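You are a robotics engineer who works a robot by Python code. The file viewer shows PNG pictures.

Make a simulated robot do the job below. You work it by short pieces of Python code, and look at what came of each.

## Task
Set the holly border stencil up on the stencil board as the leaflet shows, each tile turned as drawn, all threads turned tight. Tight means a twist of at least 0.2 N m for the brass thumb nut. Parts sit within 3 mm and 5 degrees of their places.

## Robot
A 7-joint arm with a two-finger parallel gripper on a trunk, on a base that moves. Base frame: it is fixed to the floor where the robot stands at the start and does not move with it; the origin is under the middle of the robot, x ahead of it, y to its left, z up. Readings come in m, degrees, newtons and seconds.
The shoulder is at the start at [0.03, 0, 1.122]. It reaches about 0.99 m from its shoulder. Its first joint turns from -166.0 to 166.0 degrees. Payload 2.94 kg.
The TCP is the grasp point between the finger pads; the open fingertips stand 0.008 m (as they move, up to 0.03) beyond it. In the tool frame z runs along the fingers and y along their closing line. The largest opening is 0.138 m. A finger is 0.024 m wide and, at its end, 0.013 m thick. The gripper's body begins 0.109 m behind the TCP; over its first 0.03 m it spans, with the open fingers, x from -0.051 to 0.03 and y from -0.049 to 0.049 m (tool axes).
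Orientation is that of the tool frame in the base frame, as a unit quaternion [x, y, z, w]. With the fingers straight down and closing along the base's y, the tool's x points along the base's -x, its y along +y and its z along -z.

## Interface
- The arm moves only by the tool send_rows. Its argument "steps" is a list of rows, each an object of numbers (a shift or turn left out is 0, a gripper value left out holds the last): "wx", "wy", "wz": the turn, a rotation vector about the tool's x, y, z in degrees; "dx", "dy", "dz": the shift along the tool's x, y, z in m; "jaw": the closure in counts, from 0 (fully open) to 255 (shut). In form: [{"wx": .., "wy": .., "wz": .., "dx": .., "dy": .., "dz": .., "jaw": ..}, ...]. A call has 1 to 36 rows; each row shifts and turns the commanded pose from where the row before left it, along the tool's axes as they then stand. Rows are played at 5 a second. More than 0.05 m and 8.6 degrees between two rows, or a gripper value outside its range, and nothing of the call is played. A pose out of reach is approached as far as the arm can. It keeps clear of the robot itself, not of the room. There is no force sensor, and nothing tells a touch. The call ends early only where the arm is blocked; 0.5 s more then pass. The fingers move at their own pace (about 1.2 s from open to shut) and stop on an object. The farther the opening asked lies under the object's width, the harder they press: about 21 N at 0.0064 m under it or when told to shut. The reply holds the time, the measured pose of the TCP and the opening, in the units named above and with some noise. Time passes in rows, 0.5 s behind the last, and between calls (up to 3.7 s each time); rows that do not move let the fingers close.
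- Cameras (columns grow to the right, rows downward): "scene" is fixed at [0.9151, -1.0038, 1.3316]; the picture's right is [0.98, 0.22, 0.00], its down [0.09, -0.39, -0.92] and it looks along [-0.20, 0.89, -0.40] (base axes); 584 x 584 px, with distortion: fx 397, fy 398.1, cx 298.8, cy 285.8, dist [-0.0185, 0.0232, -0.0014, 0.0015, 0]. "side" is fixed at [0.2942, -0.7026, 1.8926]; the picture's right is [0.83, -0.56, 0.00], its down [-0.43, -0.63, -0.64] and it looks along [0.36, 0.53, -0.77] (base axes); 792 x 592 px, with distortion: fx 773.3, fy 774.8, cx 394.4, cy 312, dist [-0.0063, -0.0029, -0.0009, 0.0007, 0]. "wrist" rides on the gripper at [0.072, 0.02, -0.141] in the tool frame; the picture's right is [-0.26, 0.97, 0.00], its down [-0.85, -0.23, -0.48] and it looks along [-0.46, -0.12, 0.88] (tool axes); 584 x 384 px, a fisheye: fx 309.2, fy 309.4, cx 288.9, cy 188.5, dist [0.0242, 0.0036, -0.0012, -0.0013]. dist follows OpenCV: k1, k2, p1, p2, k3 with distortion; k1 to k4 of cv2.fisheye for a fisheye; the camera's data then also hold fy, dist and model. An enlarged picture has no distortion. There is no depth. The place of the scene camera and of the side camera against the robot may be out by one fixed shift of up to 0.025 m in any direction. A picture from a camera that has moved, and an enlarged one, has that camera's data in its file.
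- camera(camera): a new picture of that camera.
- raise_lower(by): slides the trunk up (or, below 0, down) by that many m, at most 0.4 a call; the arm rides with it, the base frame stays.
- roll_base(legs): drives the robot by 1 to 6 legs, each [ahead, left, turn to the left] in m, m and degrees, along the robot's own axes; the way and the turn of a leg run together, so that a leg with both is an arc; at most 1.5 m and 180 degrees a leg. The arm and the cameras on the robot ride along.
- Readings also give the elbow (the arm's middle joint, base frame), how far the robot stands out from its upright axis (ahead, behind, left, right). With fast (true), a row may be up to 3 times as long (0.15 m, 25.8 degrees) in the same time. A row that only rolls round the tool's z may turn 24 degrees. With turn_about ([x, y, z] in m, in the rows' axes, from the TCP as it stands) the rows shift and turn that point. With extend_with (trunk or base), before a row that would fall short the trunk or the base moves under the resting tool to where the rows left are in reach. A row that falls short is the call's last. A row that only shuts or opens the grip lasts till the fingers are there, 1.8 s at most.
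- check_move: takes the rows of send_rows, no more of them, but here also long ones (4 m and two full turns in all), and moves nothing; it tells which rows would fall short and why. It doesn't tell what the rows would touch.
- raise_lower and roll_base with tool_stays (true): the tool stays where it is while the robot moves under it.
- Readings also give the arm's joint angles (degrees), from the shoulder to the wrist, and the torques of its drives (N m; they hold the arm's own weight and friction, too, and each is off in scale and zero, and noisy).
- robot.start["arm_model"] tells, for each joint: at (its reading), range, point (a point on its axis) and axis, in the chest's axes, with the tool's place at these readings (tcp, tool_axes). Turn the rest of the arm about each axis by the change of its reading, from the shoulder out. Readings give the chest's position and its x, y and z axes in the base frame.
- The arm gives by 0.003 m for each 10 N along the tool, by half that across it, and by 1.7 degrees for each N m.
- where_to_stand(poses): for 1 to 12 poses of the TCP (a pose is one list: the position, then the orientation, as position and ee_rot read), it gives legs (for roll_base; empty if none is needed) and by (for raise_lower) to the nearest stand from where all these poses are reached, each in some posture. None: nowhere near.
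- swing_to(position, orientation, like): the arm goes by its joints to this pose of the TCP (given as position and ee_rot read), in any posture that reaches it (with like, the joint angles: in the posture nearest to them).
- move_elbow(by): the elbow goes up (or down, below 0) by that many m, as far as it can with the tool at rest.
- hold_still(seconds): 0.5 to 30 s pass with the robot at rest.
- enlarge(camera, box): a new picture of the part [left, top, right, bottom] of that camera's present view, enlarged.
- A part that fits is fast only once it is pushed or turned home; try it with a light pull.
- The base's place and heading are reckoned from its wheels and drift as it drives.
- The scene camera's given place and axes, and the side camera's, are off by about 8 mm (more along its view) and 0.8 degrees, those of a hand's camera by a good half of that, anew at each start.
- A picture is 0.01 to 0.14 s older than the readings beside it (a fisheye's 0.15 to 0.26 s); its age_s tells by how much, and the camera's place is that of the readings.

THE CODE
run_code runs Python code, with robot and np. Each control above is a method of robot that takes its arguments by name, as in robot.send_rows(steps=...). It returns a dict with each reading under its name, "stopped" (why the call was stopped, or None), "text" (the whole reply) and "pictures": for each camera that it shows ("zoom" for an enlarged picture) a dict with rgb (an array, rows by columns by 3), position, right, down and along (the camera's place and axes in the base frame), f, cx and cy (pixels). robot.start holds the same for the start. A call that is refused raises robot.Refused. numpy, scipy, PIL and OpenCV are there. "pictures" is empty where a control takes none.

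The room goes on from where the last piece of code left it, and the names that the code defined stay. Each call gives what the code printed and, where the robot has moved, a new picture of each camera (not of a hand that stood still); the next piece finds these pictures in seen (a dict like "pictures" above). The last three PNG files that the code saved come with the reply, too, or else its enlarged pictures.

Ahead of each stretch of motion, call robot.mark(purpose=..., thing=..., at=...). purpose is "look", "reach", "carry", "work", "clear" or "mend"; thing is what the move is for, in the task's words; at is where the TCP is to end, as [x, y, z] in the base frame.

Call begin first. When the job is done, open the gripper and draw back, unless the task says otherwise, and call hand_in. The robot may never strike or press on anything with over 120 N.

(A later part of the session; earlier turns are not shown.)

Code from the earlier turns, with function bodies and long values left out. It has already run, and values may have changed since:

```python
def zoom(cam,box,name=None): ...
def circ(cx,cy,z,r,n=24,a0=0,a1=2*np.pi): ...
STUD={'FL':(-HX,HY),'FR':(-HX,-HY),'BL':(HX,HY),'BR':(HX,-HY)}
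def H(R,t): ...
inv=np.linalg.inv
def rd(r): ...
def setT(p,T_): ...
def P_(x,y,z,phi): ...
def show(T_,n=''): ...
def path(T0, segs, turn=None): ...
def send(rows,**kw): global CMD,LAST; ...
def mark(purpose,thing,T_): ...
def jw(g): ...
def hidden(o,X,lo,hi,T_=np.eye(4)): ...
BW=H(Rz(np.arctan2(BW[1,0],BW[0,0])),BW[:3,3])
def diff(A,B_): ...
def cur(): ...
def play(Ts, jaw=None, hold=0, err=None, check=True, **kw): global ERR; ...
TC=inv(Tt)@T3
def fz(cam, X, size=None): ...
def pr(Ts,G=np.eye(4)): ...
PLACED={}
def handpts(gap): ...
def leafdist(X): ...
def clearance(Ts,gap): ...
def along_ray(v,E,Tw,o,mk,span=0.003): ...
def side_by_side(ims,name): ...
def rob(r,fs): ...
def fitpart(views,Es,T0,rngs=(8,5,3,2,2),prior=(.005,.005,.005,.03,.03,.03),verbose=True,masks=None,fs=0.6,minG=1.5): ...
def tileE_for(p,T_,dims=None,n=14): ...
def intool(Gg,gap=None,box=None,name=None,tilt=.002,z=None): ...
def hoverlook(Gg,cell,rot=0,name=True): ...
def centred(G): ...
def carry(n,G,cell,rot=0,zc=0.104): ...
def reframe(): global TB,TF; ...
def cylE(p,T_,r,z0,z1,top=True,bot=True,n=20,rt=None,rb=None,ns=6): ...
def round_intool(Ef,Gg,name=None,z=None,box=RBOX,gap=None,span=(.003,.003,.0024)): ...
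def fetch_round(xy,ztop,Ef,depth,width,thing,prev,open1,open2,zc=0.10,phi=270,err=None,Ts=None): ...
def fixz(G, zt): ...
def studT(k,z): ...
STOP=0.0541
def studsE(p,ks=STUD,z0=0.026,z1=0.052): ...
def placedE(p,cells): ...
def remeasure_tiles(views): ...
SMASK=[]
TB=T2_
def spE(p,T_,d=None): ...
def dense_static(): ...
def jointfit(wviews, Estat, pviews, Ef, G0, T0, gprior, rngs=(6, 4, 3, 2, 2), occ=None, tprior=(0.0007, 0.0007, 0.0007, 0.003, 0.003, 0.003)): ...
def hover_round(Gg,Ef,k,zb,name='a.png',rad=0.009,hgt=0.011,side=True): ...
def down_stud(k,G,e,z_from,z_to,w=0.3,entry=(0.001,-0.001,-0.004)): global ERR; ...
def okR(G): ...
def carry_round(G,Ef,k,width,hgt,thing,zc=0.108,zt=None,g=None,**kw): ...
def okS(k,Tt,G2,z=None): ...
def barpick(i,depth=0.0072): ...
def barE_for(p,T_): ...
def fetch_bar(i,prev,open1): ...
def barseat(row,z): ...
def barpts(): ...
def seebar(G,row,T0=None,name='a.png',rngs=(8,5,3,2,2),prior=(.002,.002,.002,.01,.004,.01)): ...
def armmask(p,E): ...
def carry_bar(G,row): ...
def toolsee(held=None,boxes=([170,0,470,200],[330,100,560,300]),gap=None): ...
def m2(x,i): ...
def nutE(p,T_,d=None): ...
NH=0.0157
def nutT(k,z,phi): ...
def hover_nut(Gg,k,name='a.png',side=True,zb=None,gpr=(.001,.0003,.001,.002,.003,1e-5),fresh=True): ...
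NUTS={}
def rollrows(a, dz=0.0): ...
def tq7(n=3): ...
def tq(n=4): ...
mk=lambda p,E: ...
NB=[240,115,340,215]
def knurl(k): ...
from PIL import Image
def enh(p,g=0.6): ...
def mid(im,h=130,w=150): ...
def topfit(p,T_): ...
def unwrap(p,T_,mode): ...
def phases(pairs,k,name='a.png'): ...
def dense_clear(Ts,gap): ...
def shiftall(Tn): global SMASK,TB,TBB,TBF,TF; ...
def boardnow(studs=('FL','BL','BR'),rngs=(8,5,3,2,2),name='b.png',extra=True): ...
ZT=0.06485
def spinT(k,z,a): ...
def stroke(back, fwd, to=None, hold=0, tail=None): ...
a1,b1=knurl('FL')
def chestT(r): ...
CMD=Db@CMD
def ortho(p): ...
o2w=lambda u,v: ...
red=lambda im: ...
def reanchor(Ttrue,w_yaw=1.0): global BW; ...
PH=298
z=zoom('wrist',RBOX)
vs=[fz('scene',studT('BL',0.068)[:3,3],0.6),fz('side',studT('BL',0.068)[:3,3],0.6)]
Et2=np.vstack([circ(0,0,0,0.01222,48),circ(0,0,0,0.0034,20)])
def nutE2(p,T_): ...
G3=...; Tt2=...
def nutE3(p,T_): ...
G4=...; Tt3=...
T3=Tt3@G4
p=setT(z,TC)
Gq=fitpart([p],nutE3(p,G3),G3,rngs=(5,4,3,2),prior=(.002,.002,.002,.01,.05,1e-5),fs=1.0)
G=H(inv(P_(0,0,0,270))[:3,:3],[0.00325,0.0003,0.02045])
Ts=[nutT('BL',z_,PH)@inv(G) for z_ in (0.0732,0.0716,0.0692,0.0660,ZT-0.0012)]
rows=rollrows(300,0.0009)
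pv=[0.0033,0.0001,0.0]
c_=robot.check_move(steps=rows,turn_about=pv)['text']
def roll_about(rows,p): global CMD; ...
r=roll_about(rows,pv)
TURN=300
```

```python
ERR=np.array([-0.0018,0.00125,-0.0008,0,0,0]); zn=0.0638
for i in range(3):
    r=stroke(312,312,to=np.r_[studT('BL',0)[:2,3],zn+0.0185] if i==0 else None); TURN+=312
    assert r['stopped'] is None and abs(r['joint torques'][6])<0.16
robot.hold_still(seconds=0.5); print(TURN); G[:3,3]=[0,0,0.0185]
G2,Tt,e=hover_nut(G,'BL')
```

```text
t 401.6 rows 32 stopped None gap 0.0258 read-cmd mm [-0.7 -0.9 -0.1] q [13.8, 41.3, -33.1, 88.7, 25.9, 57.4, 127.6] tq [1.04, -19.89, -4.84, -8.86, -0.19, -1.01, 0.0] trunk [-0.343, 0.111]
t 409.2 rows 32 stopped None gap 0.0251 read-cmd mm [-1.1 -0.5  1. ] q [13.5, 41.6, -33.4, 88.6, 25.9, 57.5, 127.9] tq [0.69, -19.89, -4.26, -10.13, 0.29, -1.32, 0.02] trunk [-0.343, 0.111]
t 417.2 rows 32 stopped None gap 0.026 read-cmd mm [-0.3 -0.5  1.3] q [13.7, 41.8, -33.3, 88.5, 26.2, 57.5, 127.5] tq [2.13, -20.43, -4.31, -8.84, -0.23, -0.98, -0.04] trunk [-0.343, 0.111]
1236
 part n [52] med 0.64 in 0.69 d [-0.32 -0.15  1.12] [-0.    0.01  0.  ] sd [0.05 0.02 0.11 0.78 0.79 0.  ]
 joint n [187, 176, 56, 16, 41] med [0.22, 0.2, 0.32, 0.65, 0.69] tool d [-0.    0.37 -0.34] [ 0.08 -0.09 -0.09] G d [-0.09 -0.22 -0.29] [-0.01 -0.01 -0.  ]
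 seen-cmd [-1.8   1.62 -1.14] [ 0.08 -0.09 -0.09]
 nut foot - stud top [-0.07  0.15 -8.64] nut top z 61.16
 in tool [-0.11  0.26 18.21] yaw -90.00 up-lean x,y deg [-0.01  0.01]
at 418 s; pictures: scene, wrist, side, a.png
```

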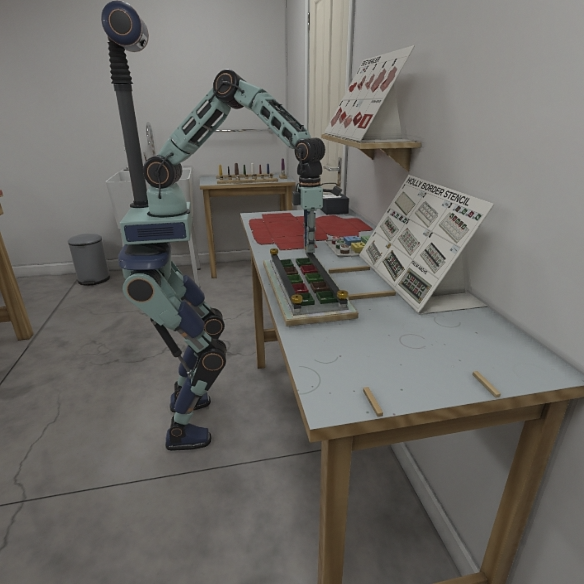

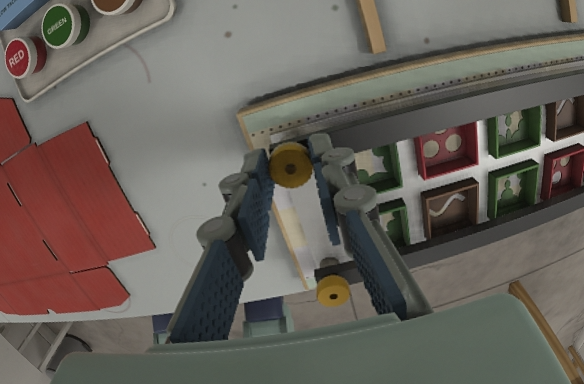

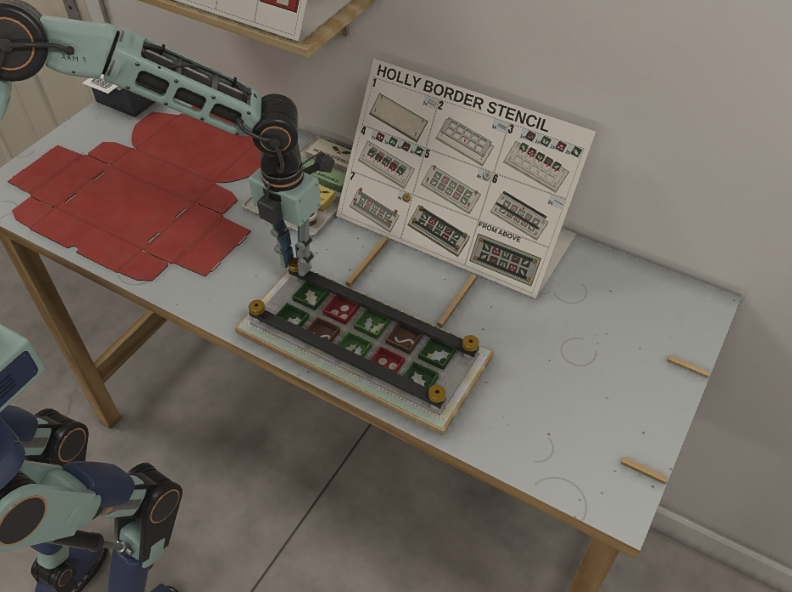

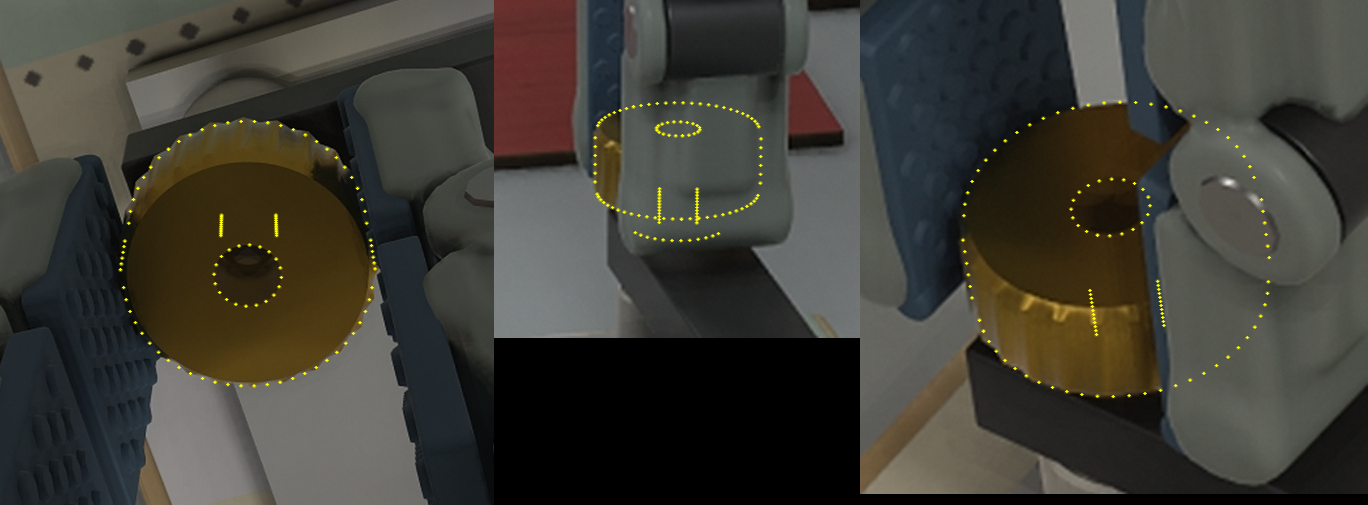

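```python
tail=[{'wz':8.4,'dz':0.0005}]+[{'wz':23.7}]*8+[{'wz':w} for w in(16,11.4,10,10,10,10,9.6)]; tot=sum(q['wz'] for q in tail); print(tot)
r=stroke(318,0,to=np.r_[studT('BL',0)[:2,3],0.0612+0.0184],tail=tail); TURN+=tot; robot.hold_still(seconds=0.5)
def knurl(k): return zoom('wrist',NB),fz('side',studT(k,0.055)[:3,3],0.6)
a0,b0=knurl('BL')
for rows in([{'wz':11}],[{'wz':11}]): r=send(rows)
TURN+=22; robot.hold_still(seconds=0.5)
a1,b1=knurl('BL'); print(TURN)
phases([(a0,b0),(a1,b1)],'BL')
Image.fromarray(np.hstack([mid(enh(b0)),mid(enh(b1))])).save('b.png')
```

```text
275.0
t 425.8 rows 33 stopped None gap 0.026 read-cmd mm [-1.  -1.3  0.7] q [20.1, 39.4, -23.5, 88.6, 18.3, 55.7, 89.5] tq [0.38, -20.55, -2.32, -9.38, 0.49, -1.03, 0.14] trunk [-0.343, 0.111]
t 426.9 rows 1 stopped None gap 0.0256 read-cmd mm [-0.2 -0.3  1.2] q [18.0, 40.0, -26.3, 88.6, 20.1, 56.1, 99.7] tq [0.53, -20.12, -3.53, -9.05, 0.04, -0.96, 0.01] trunk [-0.343, 0.111]
t 427.6 rows 1 stopped None gap 0.0256 read-cmd mm [ 0.  -0.3  1.2] q [16.6, 40.5, -28.7, 88.5, 22.3, 56.7, 108.9] tq [0.83, -19.87, -4.2, -9.26, -0.02, -0.83, 0.2] trunk [-0.343, 0.111]
1533.0
 part n [68] med 0.75 in 0.63 d [1.46 0.34 0.  ] [-0.  0. -0.] sd [0.01 0.01 0.   0.   0.   0.  ]
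 [ 1.46  0.34 18.  ] yaw -90.00 up-lean x,y deg [0. 0.]
 part n [68] med 0.71 in 0.69 d [0.4  0.33 0.  ] [-0.  0.  0.] sd [0.01 0.01 0.   0.   0.   0.  ]
 [ 0.4   0.33 18.  ] yaw -90.00 up-lean x,y deg [0. 0.]
 part n [87] med 0.66 in 0.71 d [-0.27  0.05 -0.  ] [-0.  0.  0.] sd [0.03 0.03 0.04 0.   0.   0.  ]
 part n [76] med 0.63 in 0.67 d [-0.33  0.18 -0.  ] [-0.  0.  0.] sd [0.04 0.03 0.04 0.   0.   0.  ]
at 428 s; pictures: scene, wrist, side, a.png, b.png
```

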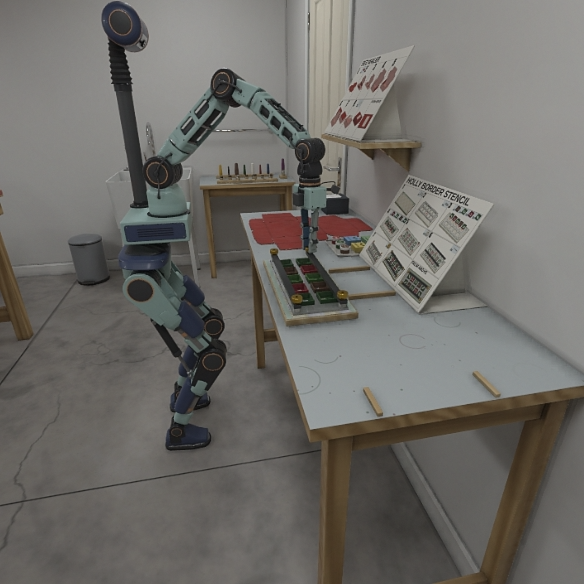

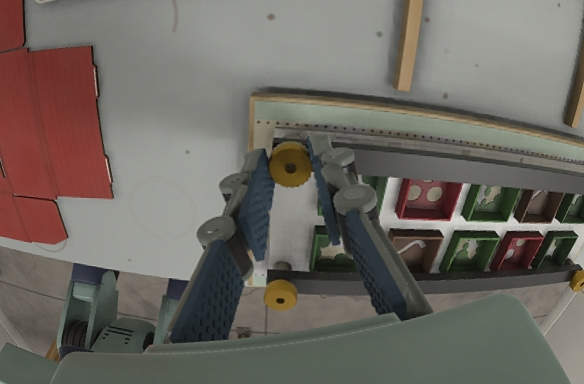

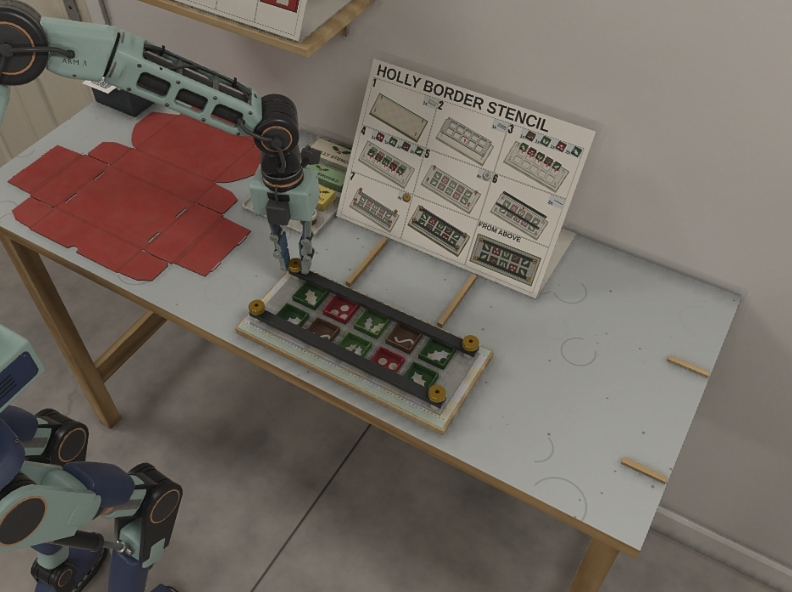

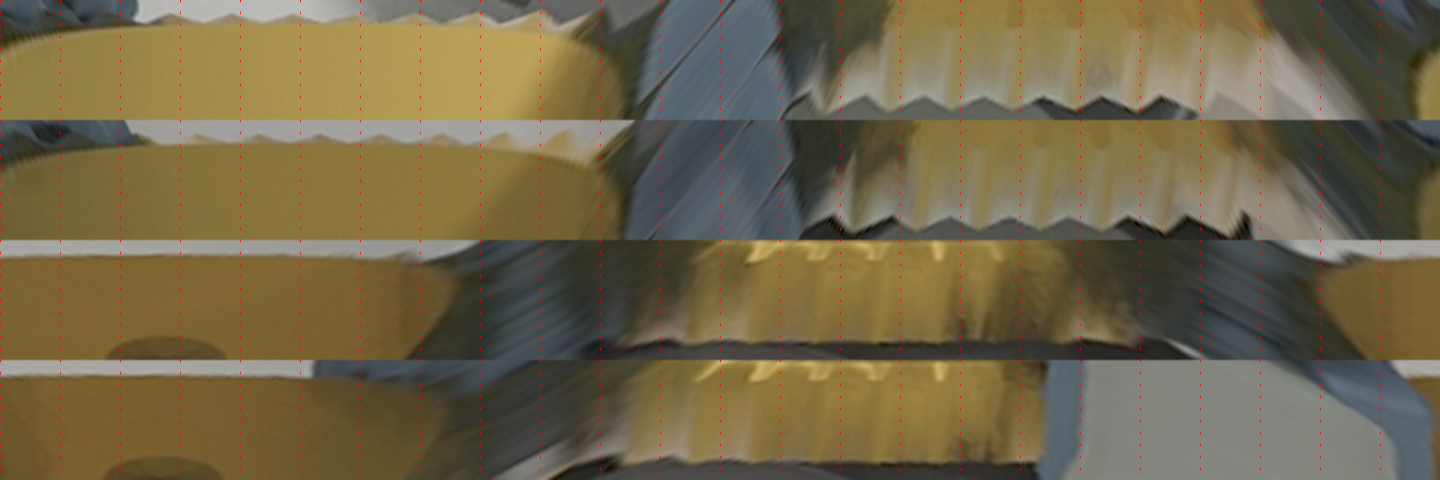

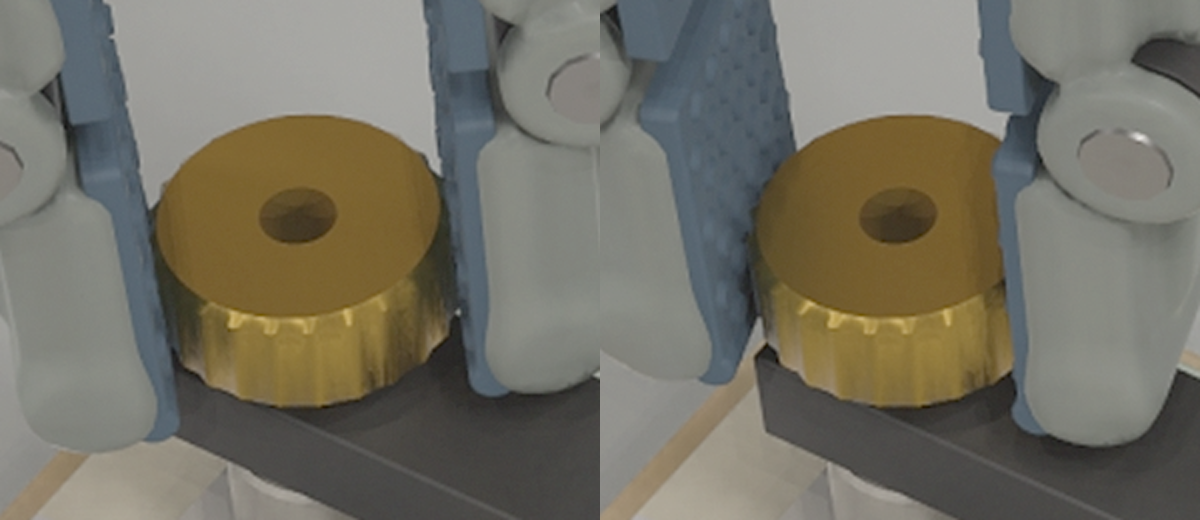

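```python
NUTS['BL']=studT('BL',0.0608)
c0=cur(); a=c0.copy(); a[2,3]=0.13; b=P_(-0.06,0.29,0.21,40)
Ts=path(c0,[(a,5,0),(b,7,2,19)]); pr(Ts); clearance(Ts,0.07)
mark('clear','brass thumb nut',b); send([{'jaw':jw(0.042)}]); play(Ts,jaw={4:jw(0.08)},hold=2)
Tn=boardnow(studs=(),name='c.png'); shiftall(Tn)
VS=[fz('side',[0,-.13,.024]),fz('side',[0,.13,.024]),fz('scene',[0,-.1,.024])]
for k in STUD:
    vs=[fz('scene',studT(k,0.055)[:3,3],0.6),fz('side',studT(k,0.055)[:3,3],0.6)]
    T_=fitpart(vs,[nutE(p,NUTS[k]) for p in vs],NUTS[k],rngs=(5,3,2),prior=(.002,.002,.002,.02,.02,1e-5),verbose=False); show(inv(TB)@T_,k)
sb=zoom('side',[215,240,515,450]); Image.fromarray(enh(sb,0.75)).save('a.png')
lf=zoom('side',[455,215,560,300]); Image.fromarray(enh(lf,0.8)).save('b.png')
```

```text
56 170 83 | 56 170 96 | 56 170 113 | 50 176 130 | 33 194 146 | 10 218 162 | -14 242 178 | -37 266 194 | -54 284 206 | -60 290 210
 clearance leaflet, wall, shelf mm [163. 264.  77.]
t 428.6 rows 1 stopped None gap 0.0418 read-cmd mm [-1.3 -1.1  1.5] q [16.7, 40.6, -28.7, 88.4, 22.3, 56.7, 109.0] tq [-0.07, -19.75, -3.03, -7.5, 0.01, -0.1, 0.02] trunk [-0.343, 0.111]
t 431.1 rows 12 stopped None gap 0.0798 read-cmd mm [-2.2 -2.6 -0. ] q [2.6, 4.9, -31.0, 114.5, 3.0, 60.9, 105.0] tq [0.84, -9.16, -0.76, -8.83, 0.13, -0.01, -0.06] trunk [-0.343, 0.111]
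 part n [181, 172, 372] med 0.32 in 0.92 d [-0.16 -0.01  0.  ] [-0.   -0.    0.04] sd [0.01 0.01 0.   0.   0.   0.06]
board [ 0.06 -0.43  0.  ] yaw 0.11 up-lean x,y deg [-0.  0.]
{'FL': array([-56.27, 169.47]), 'FR': array([ -55.61, -170.53]), 'BL': array([ 55.73, 169.68]), 'BR': array([  56.39, -170.32])}
FL [-55.8  170.16  60.61] yaw -0.12 up-lean x,y deg [1.16 0.51]
FR [ -55.73 -169.96   60.64] yaw -0.03 up-lean x,y deg [ 0.76 -0.2 ]
BL [ 56.11 170.12  60.71] yaw -0.07 up-lean x,y deg [0.94 0.79]
BR [  56.09 -170.03   60.83] yaw -0.17 up-lean x,y deg [ 1.22 -0.19]
at 431 s; pictures: scene, wrist, side, c.png, a.png, b.png
```

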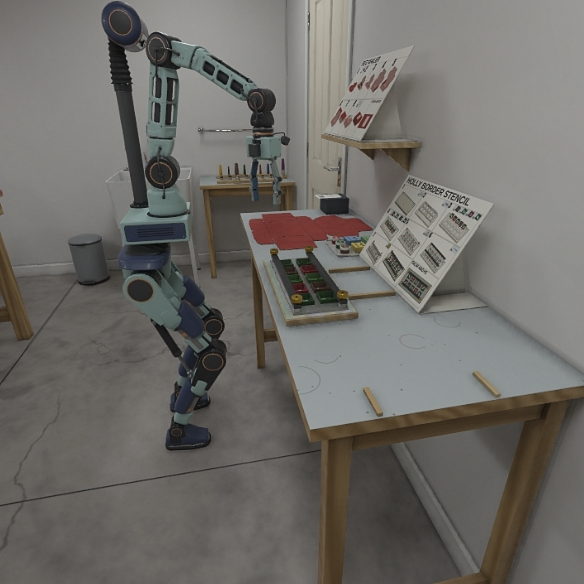

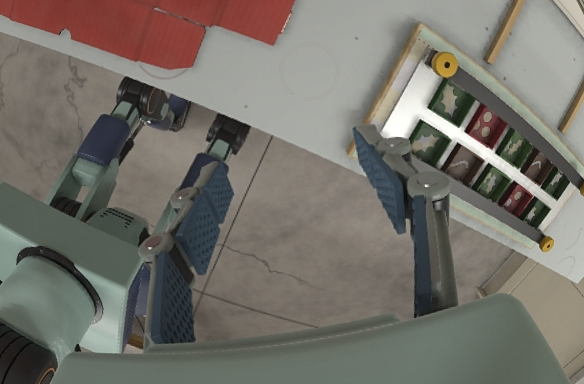

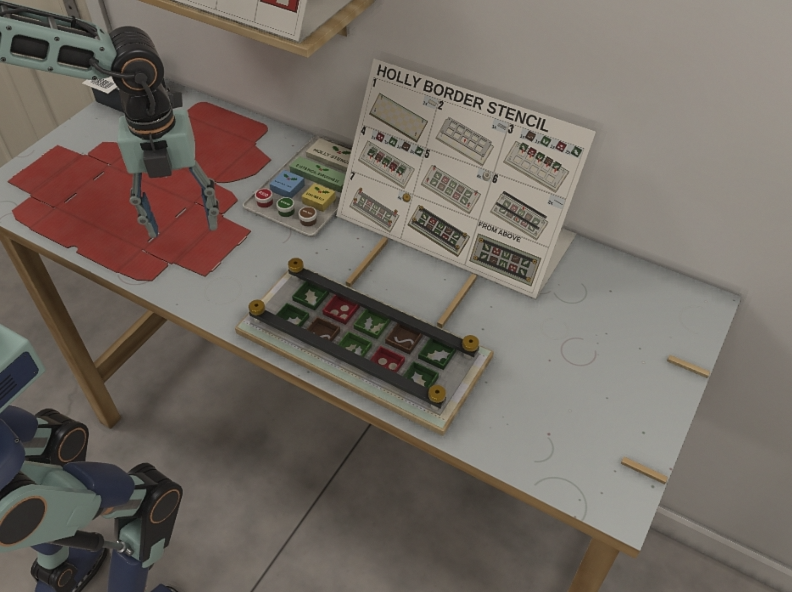

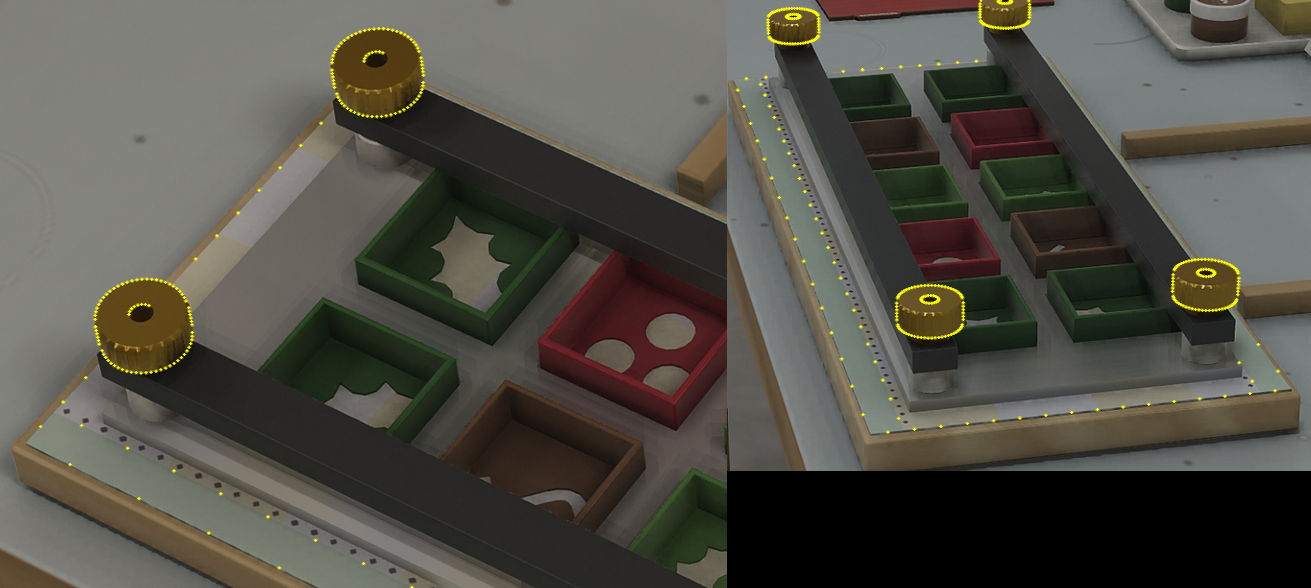

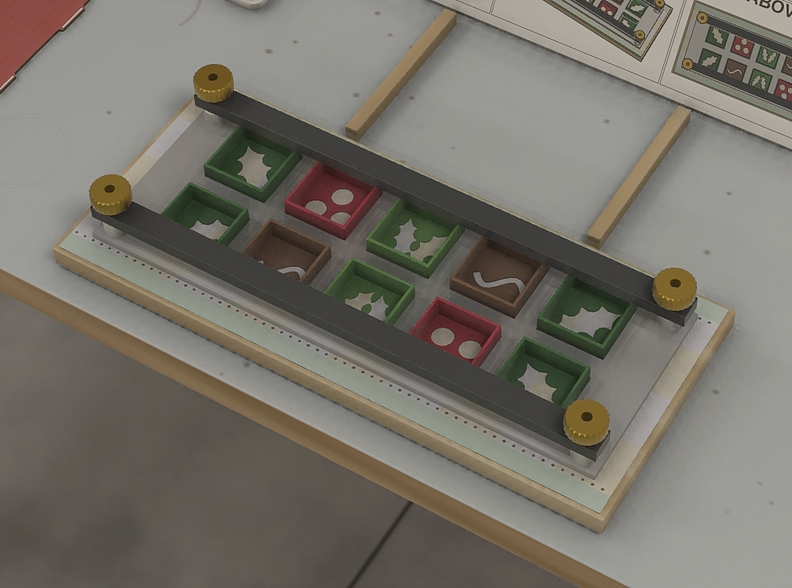

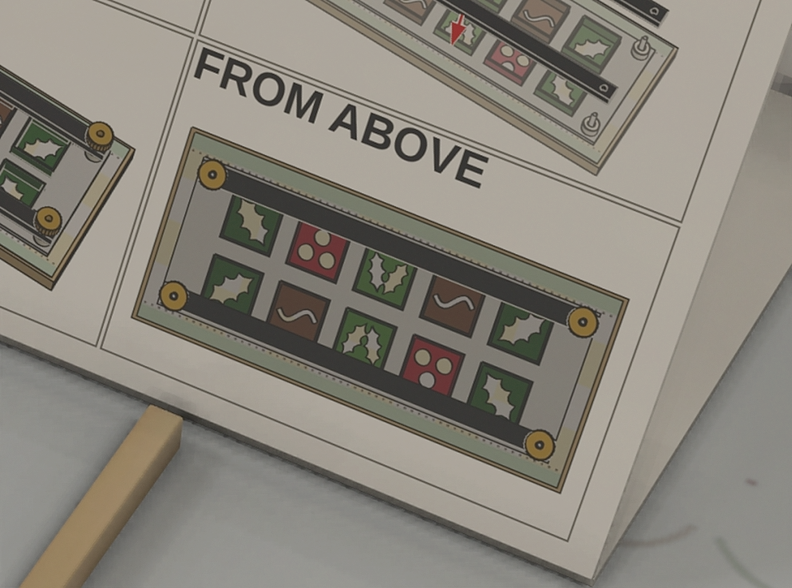

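```python
s0=robot.start['pictures']; c1=robot.camera(camera='side')['pictures']['side']['rgb']; c2=robot.camera(camera='scene')['pictures']['scene']['rgb']
Image.fromarray(np.hstack([s0['side']['rgb'],c1])).save('a.png'); Image.fromarray(np.hstack([s0['scene']['rgb'],c2])).save('b.png')
for k_,T_ in PLACED.items():
    vs=[fz('side',T_[:3,3],0.8)]; E=[(lambda e:e[e[:,2]>-0.003])(tileE_for(p,T_,n=8)) for p in vs]
    mk=lambda p,E: hidden(p['position'],E,*SMASK[4])|hidden(p['position'],E,*SMASK[5])
    Tq=fitpart(vs,E,T_,rngs=(4,3,2),prior=(.001,.001,.001,.003,.003,.02),masks=mk,verbose=False); d=diff(Tq,T_); print(k_,(d[:3]*1000).round(1),np.degrees(d[5]).round(1),'top z %.1f'%(Tq[2,3]*1000))
```

```text
B1 [ 0.2  0.1 -0.1] -0.1 top z 34.6
B2 [ 0.2  0.1 -0.1] -0.1 top z 35.0
B3 [ 0.1  0.2 -0. ] -0.1 top z 35.1
B4 [0.3 0.1 0. ] -0.1 top z 35.1
B5 [ 0.4 -0.2  0. ] -0.5 top z 35.0
F1 [ 0.1  0.1 -0.1] 0.1 top z 34.6
F2 [-0.1  0.1 -0.1] 0.2 top z 35.0
F3 [ 0.   0.1 -0.1] -0.0 top z 34.9
F4 [ 0.   0.2 -0.1] 0.0 top z 35.0
F5 [ 0.2  0.  -0.1] 0.1 top z 35.0
at 431 s; pictures: a.png, b.png
```

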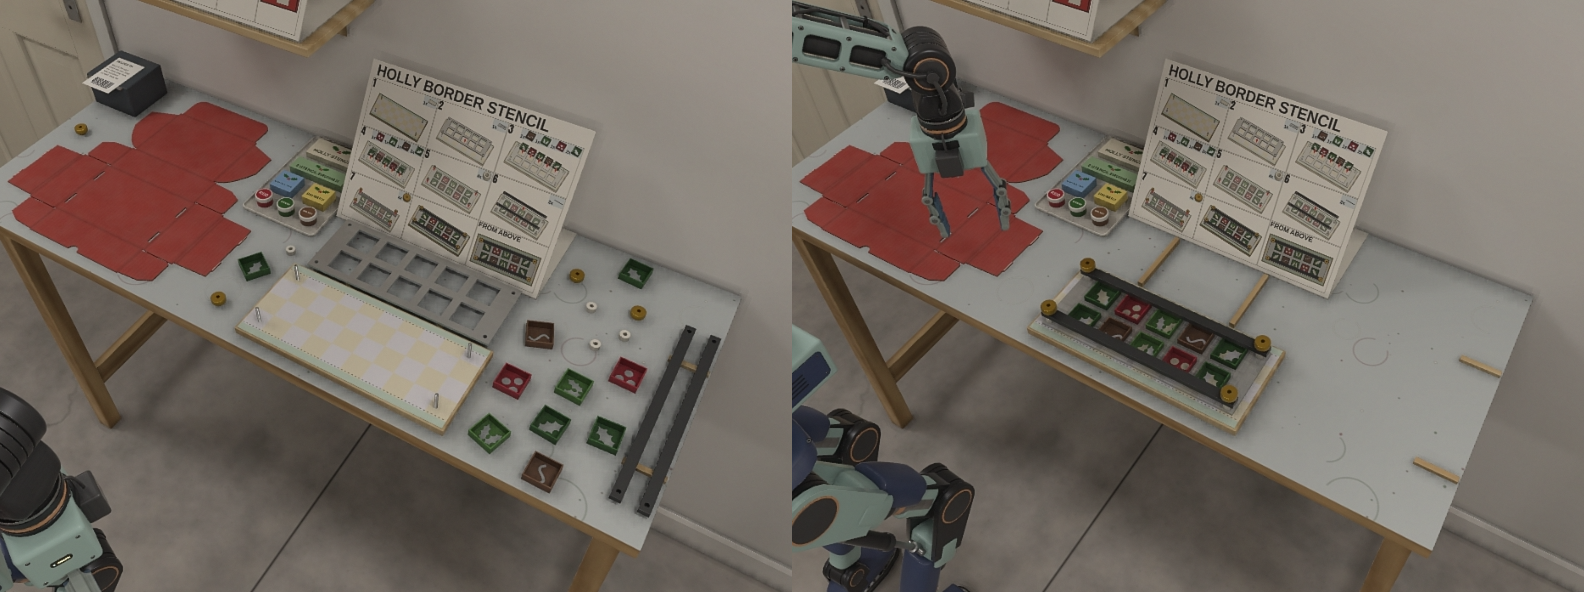

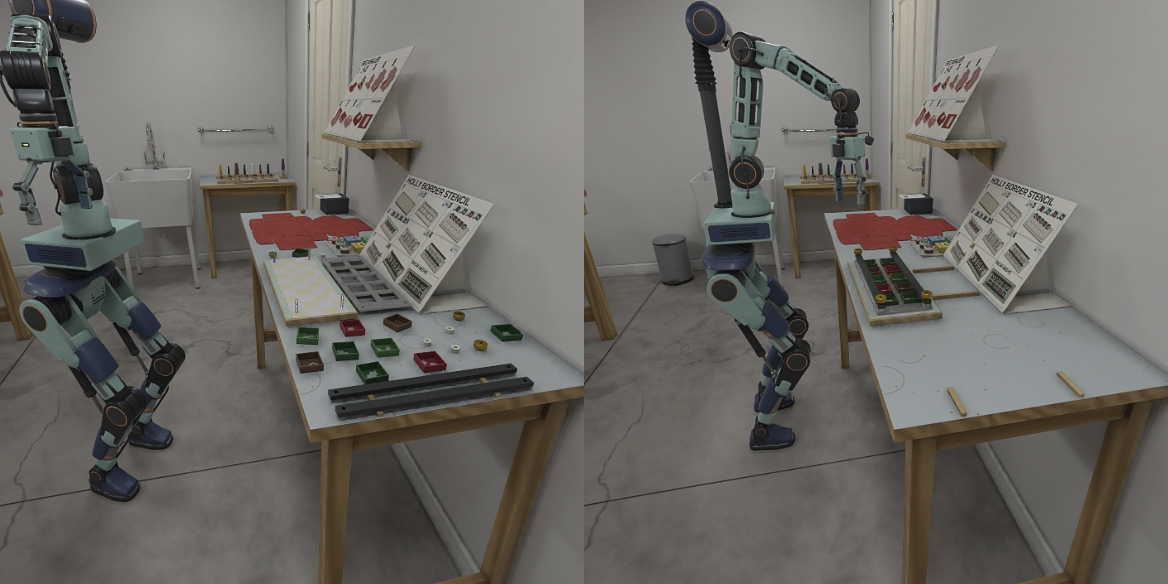

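Request:
hand_in()

```text
Handed in.
```

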